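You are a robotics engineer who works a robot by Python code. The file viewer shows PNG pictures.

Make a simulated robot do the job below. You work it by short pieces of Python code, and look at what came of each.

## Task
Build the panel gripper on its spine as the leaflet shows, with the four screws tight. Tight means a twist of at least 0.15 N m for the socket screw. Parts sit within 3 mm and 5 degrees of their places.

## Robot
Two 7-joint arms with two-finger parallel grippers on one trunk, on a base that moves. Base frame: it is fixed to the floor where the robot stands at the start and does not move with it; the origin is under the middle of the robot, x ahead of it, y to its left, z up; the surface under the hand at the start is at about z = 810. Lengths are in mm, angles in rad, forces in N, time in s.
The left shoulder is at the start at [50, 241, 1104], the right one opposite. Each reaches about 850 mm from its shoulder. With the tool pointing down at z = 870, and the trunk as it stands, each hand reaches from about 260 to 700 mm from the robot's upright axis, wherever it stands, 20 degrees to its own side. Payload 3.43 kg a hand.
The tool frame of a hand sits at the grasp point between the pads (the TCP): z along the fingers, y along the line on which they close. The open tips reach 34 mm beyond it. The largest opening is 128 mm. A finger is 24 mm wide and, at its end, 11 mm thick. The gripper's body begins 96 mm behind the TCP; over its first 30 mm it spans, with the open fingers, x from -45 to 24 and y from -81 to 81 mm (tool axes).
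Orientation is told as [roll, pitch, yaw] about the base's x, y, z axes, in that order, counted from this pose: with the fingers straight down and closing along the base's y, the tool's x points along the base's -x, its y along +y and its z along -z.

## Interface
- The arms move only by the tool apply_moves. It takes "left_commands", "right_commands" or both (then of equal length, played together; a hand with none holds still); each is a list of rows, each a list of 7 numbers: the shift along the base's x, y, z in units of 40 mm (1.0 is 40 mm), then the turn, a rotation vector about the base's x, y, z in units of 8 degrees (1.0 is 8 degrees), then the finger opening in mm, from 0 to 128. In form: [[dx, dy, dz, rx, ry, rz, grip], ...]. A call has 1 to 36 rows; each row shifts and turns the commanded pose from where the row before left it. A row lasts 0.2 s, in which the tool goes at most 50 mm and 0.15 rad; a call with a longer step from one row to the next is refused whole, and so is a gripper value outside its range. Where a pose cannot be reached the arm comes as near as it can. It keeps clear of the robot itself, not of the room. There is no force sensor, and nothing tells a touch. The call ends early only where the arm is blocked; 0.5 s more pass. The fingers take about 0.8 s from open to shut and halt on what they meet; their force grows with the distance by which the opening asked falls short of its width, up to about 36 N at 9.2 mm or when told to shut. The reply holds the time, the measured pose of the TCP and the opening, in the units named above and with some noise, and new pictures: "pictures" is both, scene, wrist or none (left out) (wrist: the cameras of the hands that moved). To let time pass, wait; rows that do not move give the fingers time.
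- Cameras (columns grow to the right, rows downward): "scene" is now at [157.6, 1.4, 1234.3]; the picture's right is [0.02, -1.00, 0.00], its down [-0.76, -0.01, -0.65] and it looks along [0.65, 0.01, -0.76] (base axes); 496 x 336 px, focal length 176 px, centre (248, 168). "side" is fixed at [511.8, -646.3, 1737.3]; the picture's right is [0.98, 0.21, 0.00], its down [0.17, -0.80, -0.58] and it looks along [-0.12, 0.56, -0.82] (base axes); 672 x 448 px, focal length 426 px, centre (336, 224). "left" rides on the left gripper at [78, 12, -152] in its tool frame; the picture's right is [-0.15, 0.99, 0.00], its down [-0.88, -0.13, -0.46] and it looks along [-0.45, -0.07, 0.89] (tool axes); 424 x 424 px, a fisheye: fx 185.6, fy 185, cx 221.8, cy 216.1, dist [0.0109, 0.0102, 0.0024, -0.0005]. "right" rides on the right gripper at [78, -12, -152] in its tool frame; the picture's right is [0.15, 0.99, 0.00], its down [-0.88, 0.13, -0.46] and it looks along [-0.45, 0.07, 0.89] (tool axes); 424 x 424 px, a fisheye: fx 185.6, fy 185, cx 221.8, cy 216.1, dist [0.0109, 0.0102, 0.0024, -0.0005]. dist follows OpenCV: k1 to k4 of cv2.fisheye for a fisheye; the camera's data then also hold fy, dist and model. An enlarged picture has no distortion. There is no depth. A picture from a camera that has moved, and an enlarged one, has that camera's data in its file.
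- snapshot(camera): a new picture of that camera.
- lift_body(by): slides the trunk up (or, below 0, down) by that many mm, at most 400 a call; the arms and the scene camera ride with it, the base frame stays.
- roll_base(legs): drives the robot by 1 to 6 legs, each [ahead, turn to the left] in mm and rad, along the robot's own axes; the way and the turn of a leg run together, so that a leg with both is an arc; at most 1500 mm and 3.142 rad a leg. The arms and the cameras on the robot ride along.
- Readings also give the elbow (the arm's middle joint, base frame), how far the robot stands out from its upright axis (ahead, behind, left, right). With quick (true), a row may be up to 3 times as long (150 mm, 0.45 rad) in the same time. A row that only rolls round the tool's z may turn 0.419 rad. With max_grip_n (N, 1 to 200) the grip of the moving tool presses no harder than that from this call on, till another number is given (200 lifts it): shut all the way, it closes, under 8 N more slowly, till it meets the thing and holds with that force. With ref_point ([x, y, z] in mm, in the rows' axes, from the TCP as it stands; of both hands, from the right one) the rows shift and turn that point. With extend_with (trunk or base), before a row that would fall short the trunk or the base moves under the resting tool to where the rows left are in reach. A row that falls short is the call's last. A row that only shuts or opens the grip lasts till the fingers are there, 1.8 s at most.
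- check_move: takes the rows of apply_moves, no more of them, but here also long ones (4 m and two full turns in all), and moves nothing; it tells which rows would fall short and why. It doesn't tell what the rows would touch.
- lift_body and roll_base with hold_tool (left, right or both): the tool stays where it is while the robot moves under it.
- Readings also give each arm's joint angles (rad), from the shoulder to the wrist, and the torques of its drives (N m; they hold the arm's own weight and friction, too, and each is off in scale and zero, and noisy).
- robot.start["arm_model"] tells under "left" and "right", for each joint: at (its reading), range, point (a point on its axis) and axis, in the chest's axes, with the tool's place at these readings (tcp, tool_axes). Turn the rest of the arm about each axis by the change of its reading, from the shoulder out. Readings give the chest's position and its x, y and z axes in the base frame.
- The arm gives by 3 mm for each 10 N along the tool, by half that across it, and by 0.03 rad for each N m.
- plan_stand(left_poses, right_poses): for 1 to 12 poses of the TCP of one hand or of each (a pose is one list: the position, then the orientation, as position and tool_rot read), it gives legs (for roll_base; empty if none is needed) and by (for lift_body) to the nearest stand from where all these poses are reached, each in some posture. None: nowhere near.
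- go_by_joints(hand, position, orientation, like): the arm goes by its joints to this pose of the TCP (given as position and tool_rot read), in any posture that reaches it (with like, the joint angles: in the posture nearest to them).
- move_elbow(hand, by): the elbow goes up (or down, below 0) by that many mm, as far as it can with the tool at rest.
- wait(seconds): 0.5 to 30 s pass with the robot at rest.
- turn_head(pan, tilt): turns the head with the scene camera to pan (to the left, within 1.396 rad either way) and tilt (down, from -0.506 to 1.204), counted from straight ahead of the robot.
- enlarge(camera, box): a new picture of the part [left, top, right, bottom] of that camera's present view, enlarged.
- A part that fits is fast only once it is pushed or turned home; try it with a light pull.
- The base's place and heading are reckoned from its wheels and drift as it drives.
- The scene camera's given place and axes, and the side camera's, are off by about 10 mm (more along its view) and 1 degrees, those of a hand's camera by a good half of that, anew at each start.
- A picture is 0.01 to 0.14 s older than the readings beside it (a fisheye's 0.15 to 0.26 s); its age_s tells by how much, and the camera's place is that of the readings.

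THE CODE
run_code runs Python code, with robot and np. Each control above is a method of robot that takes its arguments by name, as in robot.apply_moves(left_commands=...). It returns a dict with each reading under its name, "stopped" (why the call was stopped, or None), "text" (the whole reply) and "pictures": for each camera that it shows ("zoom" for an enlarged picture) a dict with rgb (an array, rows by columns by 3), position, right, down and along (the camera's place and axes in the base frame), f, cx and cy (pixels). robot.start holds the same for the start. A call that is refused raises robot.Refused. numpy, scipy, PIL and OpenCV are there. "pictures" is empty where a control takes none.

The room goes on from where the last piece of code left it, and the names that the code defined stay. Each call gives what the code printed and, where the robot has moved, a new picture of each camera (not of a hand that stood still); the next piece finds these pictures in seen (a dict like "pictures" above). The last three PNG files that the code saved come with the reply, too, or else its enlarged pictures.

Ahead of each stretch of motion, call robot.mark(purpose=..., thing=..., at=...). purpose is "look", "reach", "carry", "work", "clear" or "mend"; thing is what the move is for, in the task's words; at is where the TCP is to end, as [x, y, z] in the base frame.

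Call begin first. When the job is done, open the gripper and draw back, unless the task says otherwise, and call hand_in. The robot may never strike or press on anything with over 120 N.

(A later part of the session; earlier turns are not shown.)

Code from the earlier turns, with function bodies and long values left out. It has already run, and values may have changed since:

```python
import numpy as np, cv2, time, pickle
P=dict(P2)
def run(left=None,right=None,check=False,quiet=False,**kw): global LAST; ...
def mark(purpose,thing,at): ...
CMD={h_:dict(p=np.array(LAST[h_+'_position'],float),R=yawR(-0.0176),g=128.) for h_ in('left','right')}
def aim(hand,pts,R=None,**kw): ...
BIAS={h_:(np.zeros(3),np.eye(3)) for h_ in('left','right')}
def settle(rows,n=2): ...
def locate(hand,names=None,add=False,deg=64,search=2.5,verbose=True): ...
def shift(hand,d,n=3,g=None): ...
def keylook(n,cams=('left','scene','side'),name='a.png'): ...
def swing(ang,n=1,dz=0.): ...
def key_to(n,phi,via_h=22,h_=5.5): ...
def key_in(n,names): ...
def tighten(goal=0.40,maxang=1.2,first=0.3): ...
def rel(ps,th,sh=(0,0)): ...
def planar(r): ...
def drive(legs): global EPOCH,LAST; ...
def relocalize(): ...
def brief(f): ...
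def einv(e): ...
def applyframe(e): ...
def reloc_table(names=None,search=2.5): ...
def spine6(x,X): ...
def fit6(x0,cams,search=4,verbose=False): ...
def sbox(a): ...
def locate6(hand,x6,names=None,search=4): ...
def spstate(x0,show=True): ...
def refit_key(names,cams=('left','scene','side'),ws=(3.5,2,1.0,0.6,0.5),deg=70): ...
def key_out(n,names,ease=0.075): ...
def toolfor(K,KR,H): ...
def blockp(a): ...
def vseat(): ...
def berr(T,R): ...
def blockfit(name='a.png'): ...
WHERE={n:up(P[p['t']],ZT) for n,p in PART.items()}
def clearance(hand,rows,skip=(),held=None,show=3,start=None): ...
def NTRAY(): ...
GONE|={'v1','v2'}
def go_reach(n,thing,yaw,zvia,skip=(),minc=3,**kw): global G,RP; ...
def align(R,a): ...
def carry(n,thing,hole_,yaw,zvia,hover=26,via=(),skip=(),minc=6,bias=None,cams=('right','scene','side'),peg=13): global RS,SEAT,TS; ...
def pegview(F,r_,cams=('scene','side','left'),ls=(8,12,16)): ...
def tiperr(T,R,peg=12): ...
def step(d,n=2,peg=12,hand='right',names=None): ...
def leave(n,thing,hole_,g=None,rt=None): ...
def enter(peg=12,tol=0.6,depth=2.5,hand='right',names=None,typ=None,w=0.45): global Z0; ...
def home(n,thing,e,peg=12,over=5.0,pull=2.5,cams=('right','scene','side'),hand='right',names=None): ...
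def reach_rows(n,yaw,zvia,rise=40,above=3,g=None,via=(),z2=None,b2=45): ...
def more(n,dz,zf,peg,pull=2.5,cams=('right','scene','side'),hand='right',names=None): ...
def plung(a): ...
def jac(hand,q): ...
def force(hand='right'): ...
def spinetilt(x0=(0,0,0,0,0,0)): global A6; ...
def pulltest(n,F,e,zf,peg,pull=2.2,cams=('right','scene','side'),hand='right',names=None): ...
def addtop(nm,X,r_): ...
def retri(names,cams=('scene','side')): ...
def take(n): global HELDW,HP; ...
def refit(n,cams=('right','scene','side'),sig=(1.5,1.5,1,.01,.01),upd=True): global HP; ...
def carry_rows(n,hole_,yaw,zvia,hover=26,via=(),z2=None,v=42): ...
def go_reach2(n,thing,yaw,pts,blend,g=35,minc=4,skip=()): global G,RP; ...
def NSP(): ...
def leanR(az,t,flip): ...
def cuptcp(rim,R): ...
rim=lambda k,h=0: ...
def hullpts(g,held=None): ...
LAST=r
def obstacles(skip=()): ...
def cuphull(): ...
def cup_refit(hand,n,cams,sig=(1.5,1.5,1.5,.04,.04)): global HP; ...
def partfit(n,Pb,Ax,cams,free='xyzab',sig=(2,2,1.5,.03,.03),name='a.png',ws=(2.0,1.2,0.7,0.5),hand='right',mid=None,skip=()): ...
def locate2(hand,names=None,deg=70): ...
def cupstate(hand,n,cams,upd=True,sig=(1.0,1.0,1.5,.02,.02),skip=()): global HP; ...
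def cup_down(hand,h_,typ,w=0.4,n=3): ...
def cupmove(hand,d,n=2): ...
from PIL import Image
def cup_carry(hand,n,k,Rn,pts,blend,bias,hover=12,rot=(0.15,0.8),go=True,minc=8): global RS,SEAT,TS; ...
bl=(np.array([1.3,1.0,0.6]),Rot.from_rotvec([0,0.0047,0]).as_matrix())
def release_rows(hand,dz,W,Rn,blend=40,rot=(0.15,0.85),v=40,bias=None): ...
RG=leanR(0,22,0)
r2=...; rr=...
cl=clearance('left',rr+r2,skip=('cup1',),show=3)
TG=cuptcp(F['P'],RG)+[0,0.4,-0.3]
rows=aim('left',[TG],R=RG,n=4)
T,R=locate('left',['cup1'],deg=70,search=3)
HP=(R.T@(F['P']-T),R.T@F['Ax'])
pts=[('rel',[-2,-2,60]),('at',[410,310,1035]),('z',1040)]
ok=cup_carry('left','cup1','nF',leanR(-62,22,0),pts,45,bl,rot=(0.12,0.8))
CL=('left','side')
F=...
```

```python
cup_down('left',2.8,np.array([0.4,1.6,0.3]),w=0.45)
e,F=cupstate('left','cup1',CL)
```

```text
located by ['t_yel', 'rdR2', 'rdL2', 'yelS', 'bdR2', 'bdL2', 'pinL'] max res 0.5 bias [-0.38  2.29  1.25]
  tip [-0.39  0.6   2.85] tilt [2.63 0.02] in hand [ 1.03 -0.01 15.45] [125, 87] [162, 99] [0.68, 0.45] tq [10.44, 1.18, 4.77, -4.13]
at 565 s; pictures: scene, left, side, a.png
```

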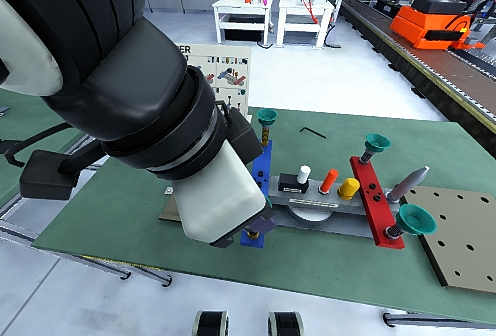

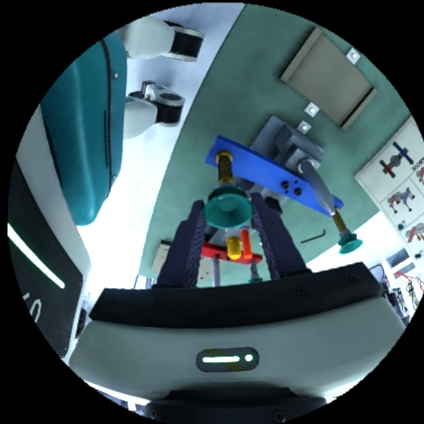

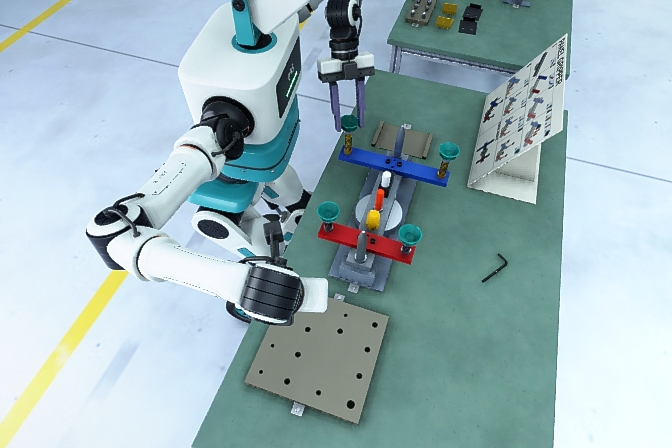

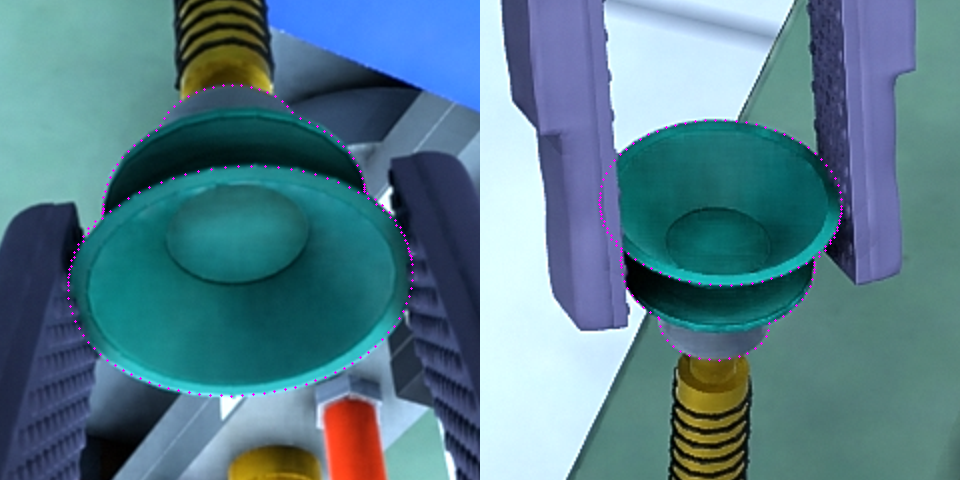

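```python
zf=BIAS['left'][0][2]-0.7; tq0=np.array(LAST['left_joint torques'])
mark('work','suction cup',TS)
run(left=settle(shift('left',[0.3,-0.5,-6.15],n=2)+shift('left',[0,0,-6-5],n=3),2),quiet=True)
e,F=cupstate('left','cup1',CL); print('force',force('left')[:3],'press',BIAS['left'][0][2]-zf)
print(spinetilt())
```

```text
located by ['tv1', 't_org', 'rdL2', 'yelS', 'bdR2', 'bdL2', 'pinL'] max res 0.45 bias [-0.24  2.12  5.37]
  tip [  0.08   0.04 -10.11] tilt [ 4.02 -0.95] in hand [ 1.09  0.04 15.36] [114, 93] [163, 101] [0.62, 0.39] tq [7.62, 0.26, 1.85, -3.04]
force [  2.89  -1.9  -11.18] press 4.812640834977469
spine6 [-0.06 -0.04 -0.05 -0.21  0.44  0.18] 11 rms 0.09 sd [0.07 0.04 0.05 0.39 0.98 0.32]
spine6 [-0.05 -0.04 -0.05 -0.21  0.41  0.16] 11 rms 0.09 sd [0.07 0.04 0.05 0.39 0.98 0.32]
[-0.05 -0.04 -0.05 -0.21  0.41  0.16]
at 566 s; pictures: scene, left, side, a.png
```

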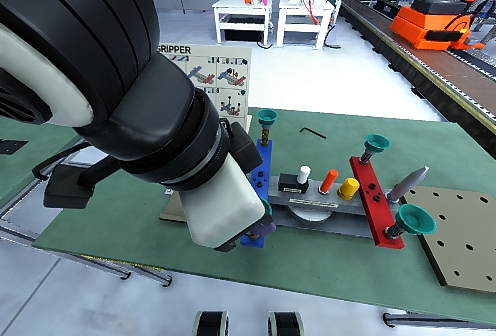

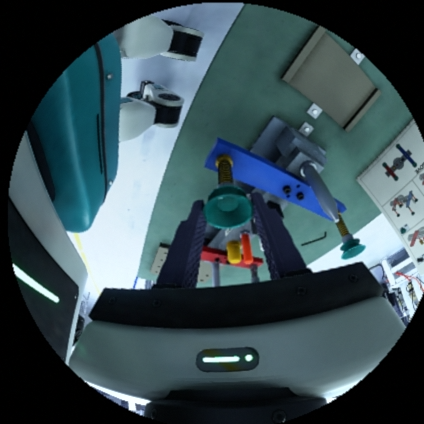

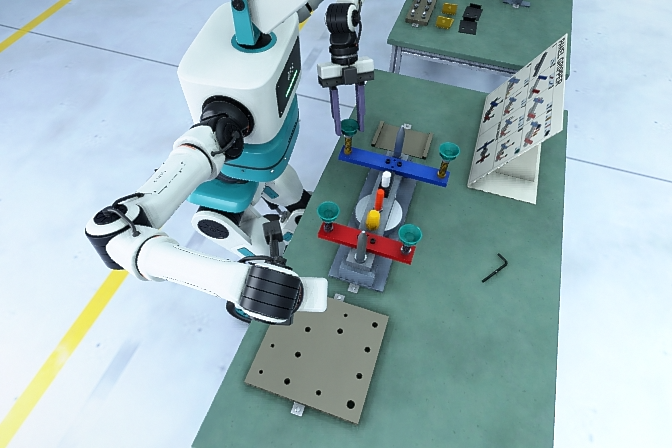

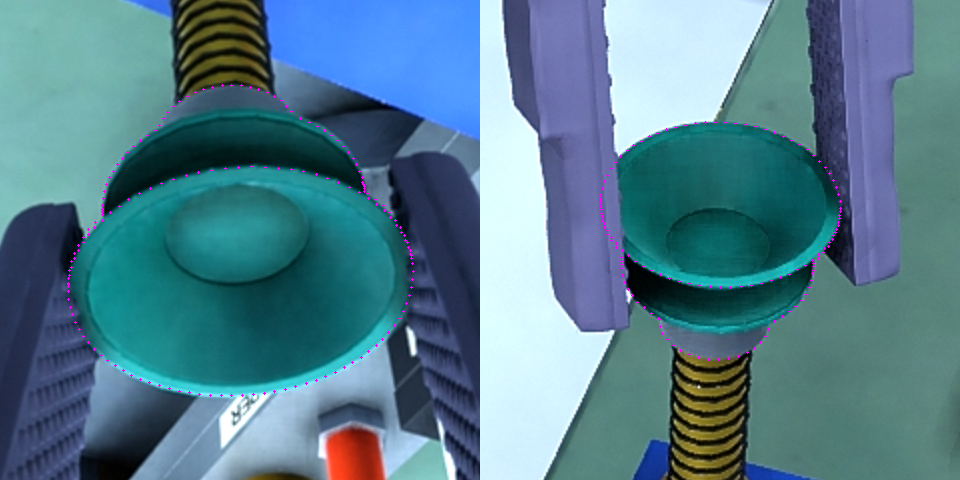

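```python
cupmove('left',[0,0,-1.7],1)
print('force',force('left')[:3]); print(spinetilt())
cupmove('left',[0,0,6.5+2.3],3)
e,F=cupstate('left','cup1',CL); print('force',force('left')[:3],'press',BIAS['left'][0][2]-zf)
print(spinetilt())
```

```text
force [  2.89  -2.08 -13.76]
spine6 [-0.04 -0.1   0.01 -0.22  0.28  0.09] 11 rms 0.08 sd [0.07 0.04 0.05 0.39 0.98 0.32]
spine6 [-0.05 -0.11  0.02 -0.26  0.32  0.08] 11 rms 0.1 sd [0.07 0.04 0.05 0.39 0.98 0.32]
[-0.05 -0.11  0.02 -0.26  0.32  0.08]
  located by ['t_yel', 'tv1', 'rdR2', 'rdL2', 'yelS', 'bdR2', 'bdL2', 'pinL'] max res 0.29 bias [-0.31  1.98  0.71]
  tip [ 0.07  0.   -7.82] tilt [ 5.14 -4.72] in hand [ 1.04  0.15 15.53] [112, 94] [162, 101] [0.74, 0.32] tq [10.55, 1.4, 5.32, -3.63]
force [-1.67  1.41  1.85] press 0.15724285454775777
spine6 [ 0.01 -0.02 -0.06 -0.06 -0.04  0.17] 11 rms 0.12 sd [0.07 0.04 0.05 0.39 1.   0.32]
spine6 [ 0.02 -0.02 -0.07 -0.08 -0.12  0.19] 11 rms 0.12 sd [0.07 0.04 0.05 0.39 1.   0.32]
[ 0.02 -0.02 -0.07 -0.08 -0.12  0.19]
at 568 s; pictures: scene, side, a.png
```

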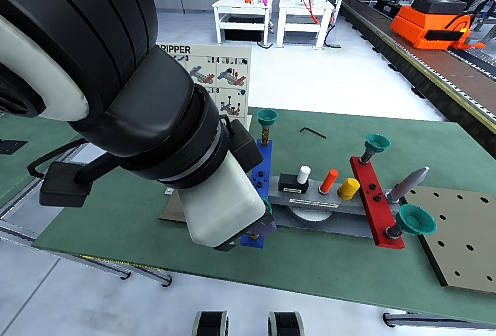

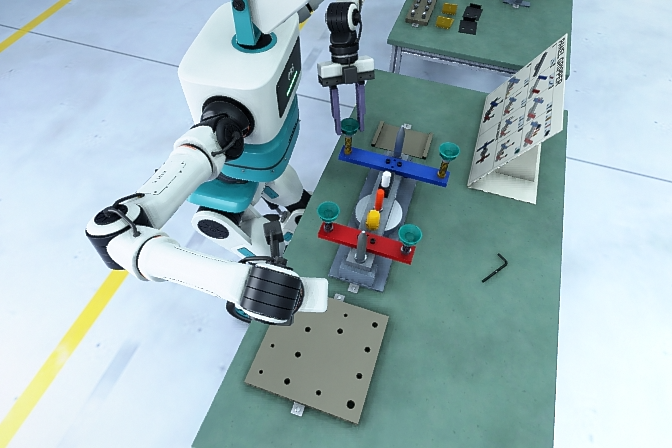

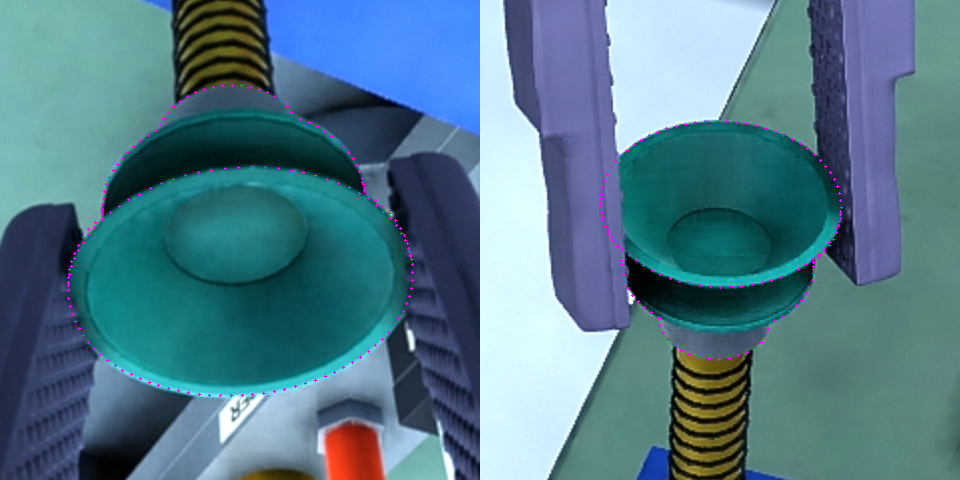

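```python
mark('work','suction cup',TS)
cupmove('left',[0,0,-2.3-9.5],3)
e,F=cupstate('left','cup1',CL); print('force',force('left')[:3],'press',BIAS['left'][0][2]-zf)
print(spinetilt())
```

```text
located by ['t_org', 'rdR2', 'rdL2', 'yelS', 'bdR2', 'bdL2', 'pinL'] max res 0.26 bias [-0.56  2.08  9.85]
  tip [  0.01   0.06 -10.23] tilt [-0.68 -4.46] in hand [ 1.08  0.06 15.29] [118, 93] [164, 101] [0.68, 0.32] tq [4.61, -1.19, -1.0, -1.02]
force [  3.07  -3.87 -22.41] press 9.294236257757188
spine6 [-0.01 -0.01 -0.06 -0.27 -0.13  0.03] 12 rms 0.13 sd [0.06 0.04 0.05 0.39 0.94 0.31]
spine6 [-0.01 -0.   -0.06 -0.26 -0.21  0.07] 12 rms 0.14 sd [0.06 0.04 0.05 0.39 0.93 0.31]
[-0.01 -0.   -0.06 -0.26 -0.21  0.07]
at 569 s; pictures: scene, side, a.png
```

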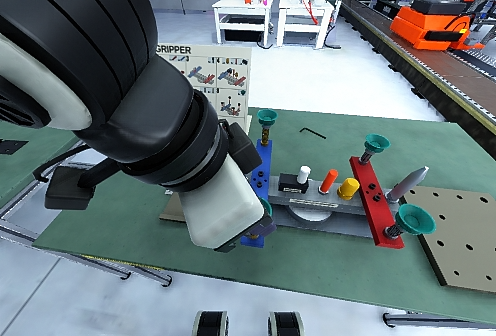

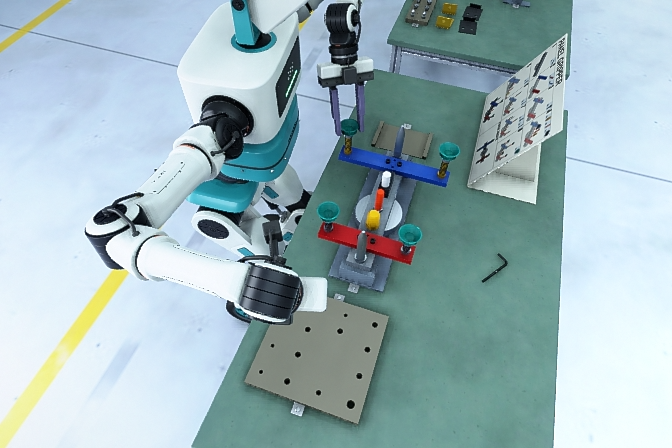

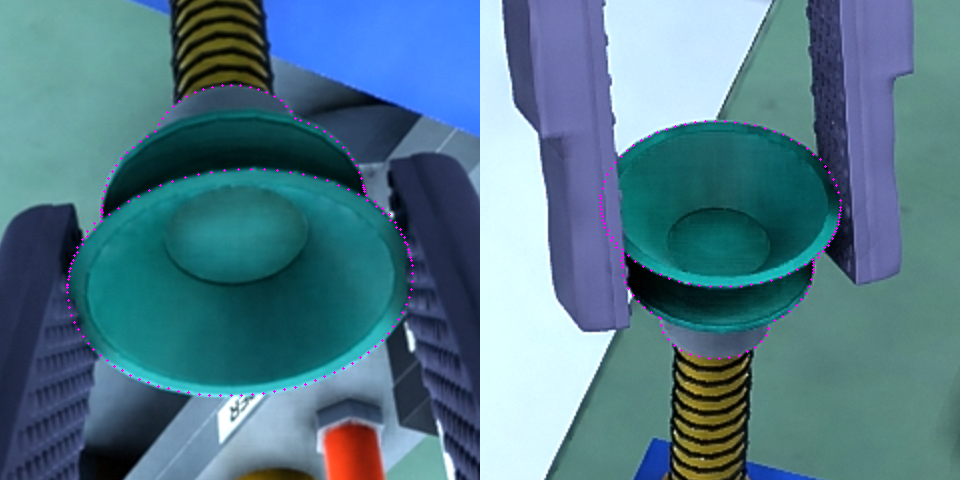

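```python
cupmove('left',[0,0,9.4+2.5],3)
e,F=cupstate('left','cup1',CL); print('force',force('left')[:3],'press',BIAS['left'][0][2]-zf)
print(spinetilt())
```

```text
located by ['tv1', 't_org', 'rdR2', 'rdL2', 'yelS', 'bdR2', 'bdL2', 'pinL'] max res 0.27 bias [-0.24  1.99 -1.77]
  tip [  0.16  -0.   -10.03] tilt [ 2.27 -3.05] in hand [ 1.04  0.09 15.35] [111, 94] [162, 102] [0.67, 0.39] tq [11.35, 1.88, 5.51, -5.62]
force [ 2.73 -0.56  2.55] press -2.3243493874628482
spine6 [-0.   -0.09 -0.01 -0.    0.16 -0.11] 11 rms 0.09 sd [0.07 0.04 0.05 0.39 0.98 0.32]
spine6 [ 0.01 -0.1  -0.02  0.01  0.04 -0.12] 11 rms 0.1 sd [0.07 0.04 0.05 0.39 0.98 0.32]
[ 0.01 -0.1  -0.02  0.01  0.04 -0.12]
at 571 s; pictures: scene, side, a.png
```

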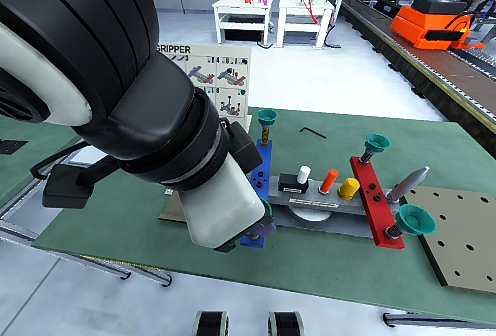

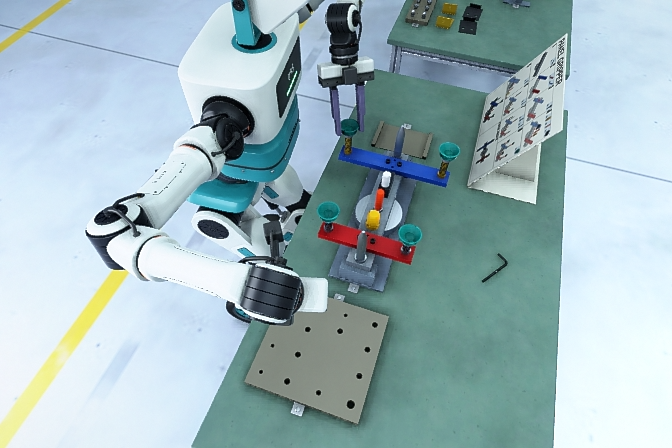

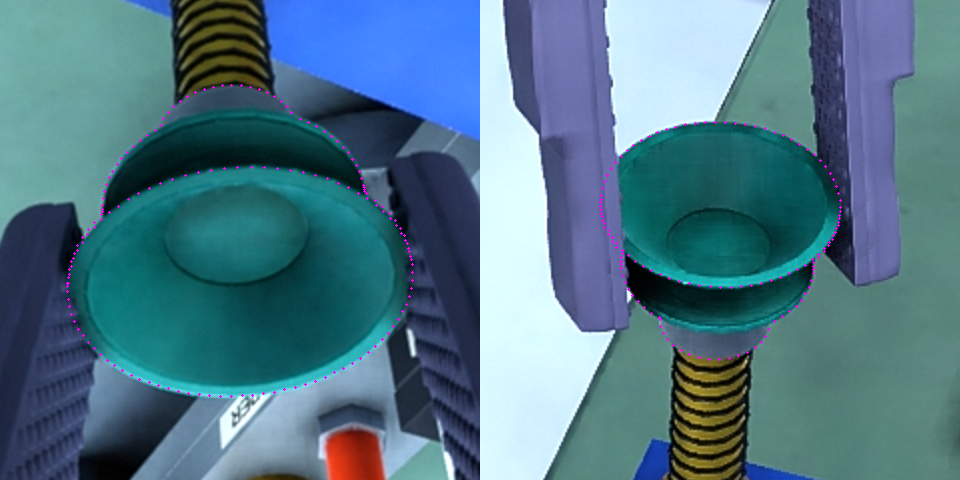

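```python
WHERE['cup1']=F['P'].copy(); GONE.add('nF')
PK=np.array([430,470,1070.])
rr,r2=release_rows('left',-2.3,[PK],leanR(-15,15,0),bias=bl,rot=(0.25,1.0))
cl=clearance('left',rr+r2,show=3); t=robot.check_move(left_commands=rr+r2)['text']; print(t)
if cl>5 and 'short' not in t:
    mark('clear','suction cup',PK)
    r=run(left=settle(rr+r2,2))
    print(spinetilt())
```

```text
rows 15 clearance [('cup1', (9.7, 0)), ('g2', (26.7, 3)), ('sLf', (68.4, 2))]
every row is in reach
t=574.0 left at [ 431.6  470.5 1070.7] rot [-0.001, -0.268, -0.26] err [2.9 1.5 1.3] mrad [-3. -1.  2.] w=72.0 chestz=1104.4 
spine6 [ 0.06 -0.04  0.01  0.05 -0.48 -0.02] 13 rms 0.14 sd [0.06 0.04 0.05 0.34 0.85 0.3 ]
spine6 [ 0.06 -0.04  0.02  0.04 -0.5  -0.03] 13 rms 0.14 sd [0.06 0.04 0.05 0.34 0.84 0.3 ]
[ 0.06 -0.04  0.02  0.04 -0.5  -0.03]
at 574 s; pictures: scene, left, side, 3731_zoom.png, 3732_zoom.png, 3733_zoom.png
```

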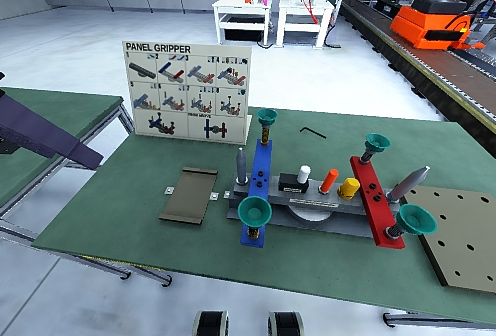

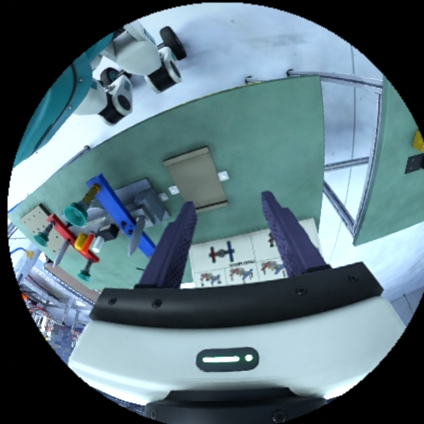

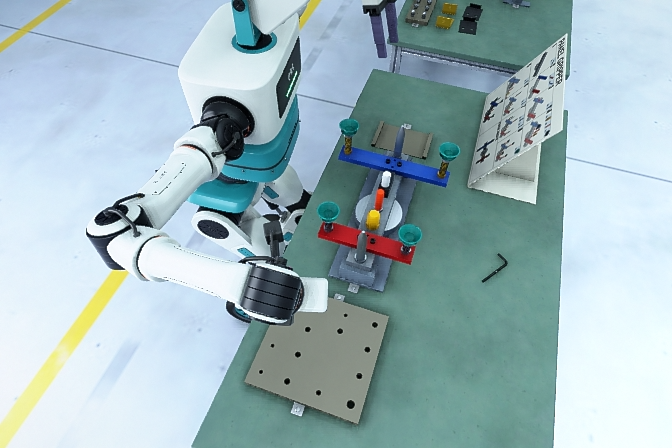

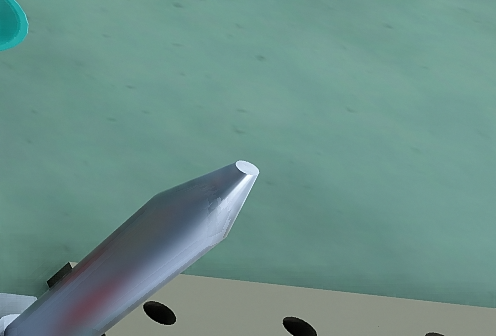

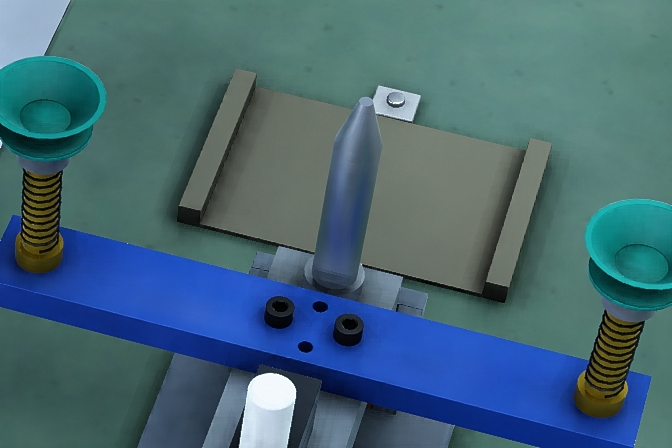

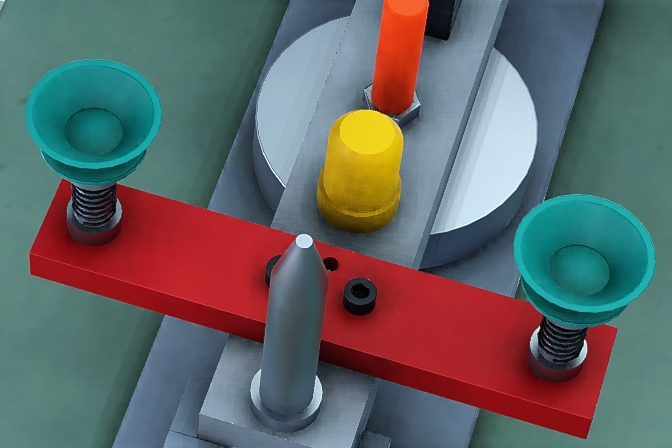

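```python
for n,k in (('cup1','nF'),('cup2','nB'),('cup3','mB'),('cup4','mF')):
    Pe=P[k]+[0,0,24]
    F=partfit(n,Pe,np.array([0,0,1.]),('scene','side'),name=None,hand='none')
    print(n,k,'off',(F['P']-Pe).round(2),'tilt deg',np.degrees(F['Ax'][:2]).round(2),F['n'],F['rms'])
for n in ('yel','org','wht','pin1','pin2','g1','g2','w1','w2'):
    try:
        Pe=np.array(WHERE[n],float)
        F=partfit(n,Pe,np.array([0,0,1.]),('scene','side'),name=None,hand='none')
        print(n,Pe.round(1),'off',(F['P']-Pe).round(2),'tilt deg',np.degrees(F['Ax'][:2]).round(2),F['n'],F['rms'])
    except Exception as ex: print(n,ex)
def big(cam,box,w=1000):
    z=robot.enlarge(camera=cam,box=box)['pictures']['zoom']['rgb']; return np.array(Image.fromarray(z).resize((w,int(w*z.shape[0]/z.shape[1])),Image.LANCZOS))
a=[big('scene',b) for b in ([118,48,193,99],[183,48,258,99],[122,92,197,143],[183,92,258,143])]
Image.fromarray(np.vstack([np.hstack(a[:2]),np.hstack(a[2:])])).save('a.png')
b=[big('scene',[215,100,445,256]),big('scene',[265,155,375,230])]
h_=min(x.shape[0] for x in b); Image.fromarray(np.hstack([x[:h_] for x in b])).save('b.png')
Image.fromarray(big('side',[270,110,540,290],1400)).save('c.png')
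```

```text
cup1 nF off [ 0.02 -0.03  0.1 ] tilt deg [-0.18 -0.35] [110, 120] [0.59, 0.39]
cup2 nB off [ 0.01 -0.2   0.19] tilt deg [-0.24 -0.35] [127, 120] [0.34, 0.3]
cup3 mB off [-0.11 -0.08  0.12] tilt deg [-0.12 -0.22] [115, 136] [0.46, 0.41]
cup4 mF off [-0.05  0.06  0.08] tilt deg [-0.16 -0.12] [105, 129] [0.41, 0.44]
yel [486.8 -24.  875.6] off [ 0.17  0.02 -0.18] tilt deg [ 0.01 -0.01] [99, 104] [0.25, 0.31]
org [492.7  25.6 875.6] off [0.05 0.22 0.34] tilt deg [ 0.11 -0.18] [77, 74] [0.32, 0.4]
wht [499.5  83.1 909.7] off [0.06 0.22 0.09] tilt deg [-0.01  0.22] [71, 60] [0.33, 0.42]
pin1 [516.1 220.1 875.6] off [-0.08  0.04 -0.13] tilt deg [ 0.1  -0.04] [103, 91] [0.28, 0.22]
pin2 [ 474.9 -125.2  875.6] off [-0.01  0.03 -0.12] tilt deg [0.11 0.23] [108, 88] [0.53, 0.6]
g1 [639.7 161.  891.4] off [-0.06 -0.09  0.24] tilt deg [-0.36  0.42] [44, 49] [0.81, 0.77]
g2 [381.8 192.3 891.4] off [-0.17  0.23  0.29] tilt deg [-0.24 -1.05] [31, 57] [0.5, 0.79]
w1 [574.7 -92.7 891.4] off [-0.1  -0.01  0.91] tilt deg [-1.16 -0.47] [42, 39] [0.79, 0.71]
w2 [386.2 -70.1 891.4] off [-0.25  0.15  0.03] tilt deg [ 1.57 -2.24] [34, 36] [0.86, 0.66]
at 574 s; pictures: a.png, b.png, c.png
```

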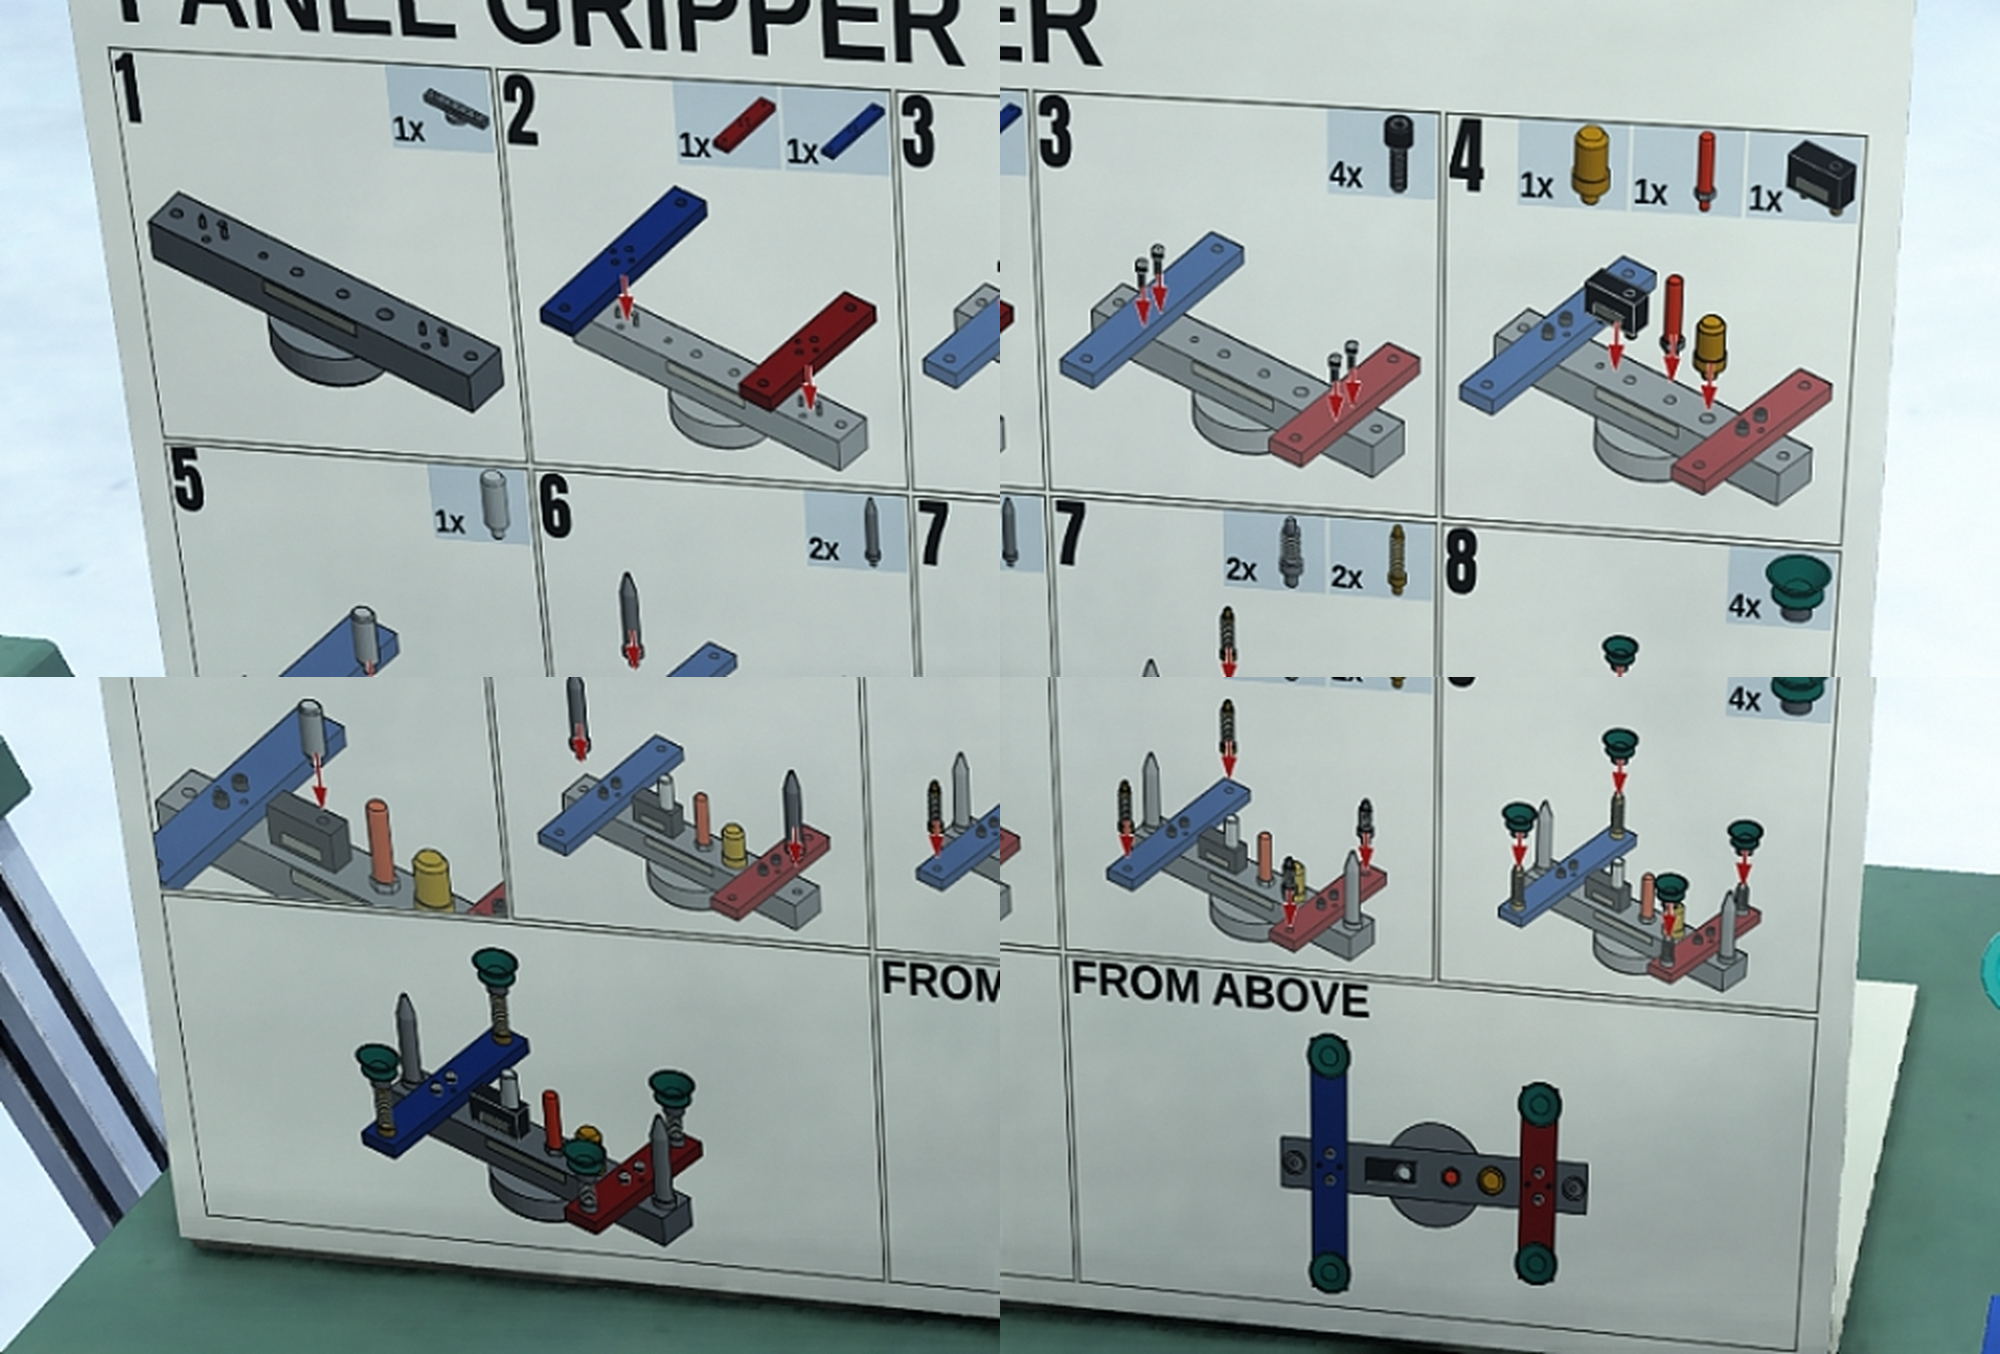

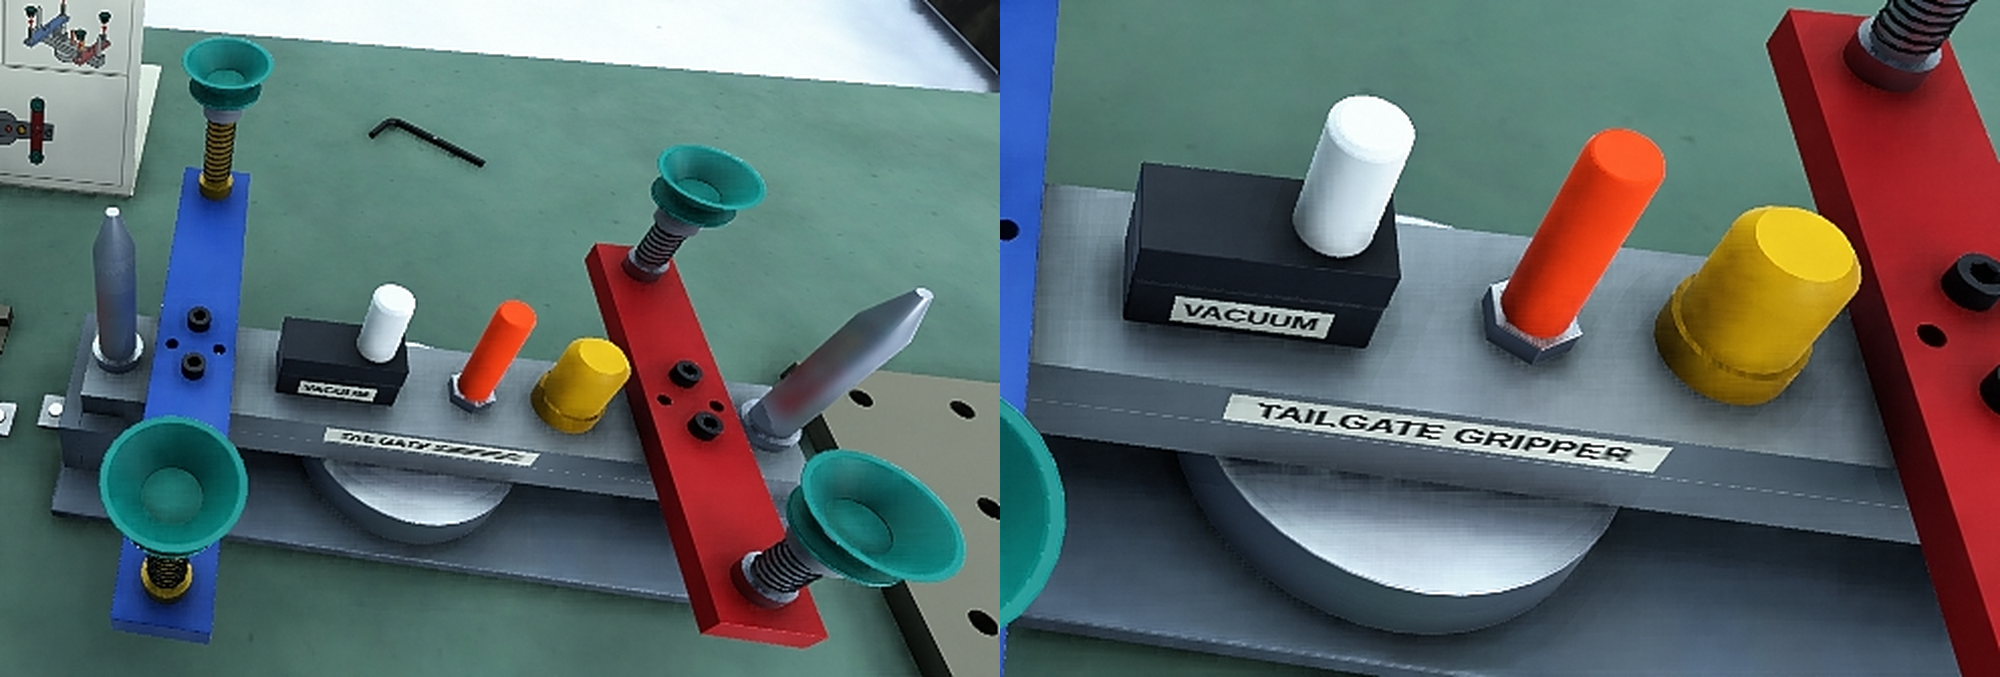

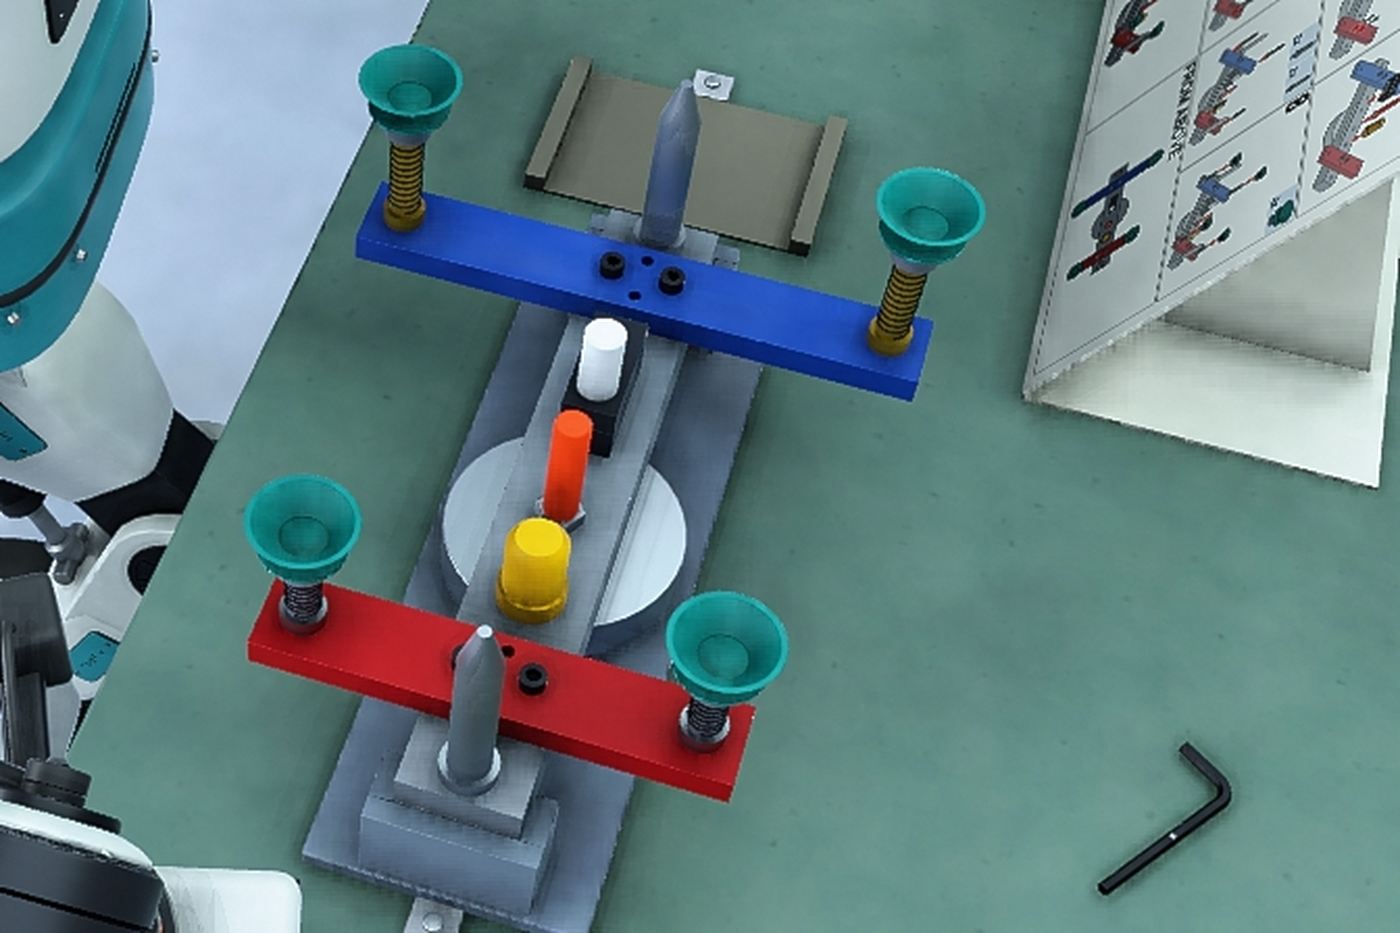

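Request:
hand_in()

```text
Handed in.
```

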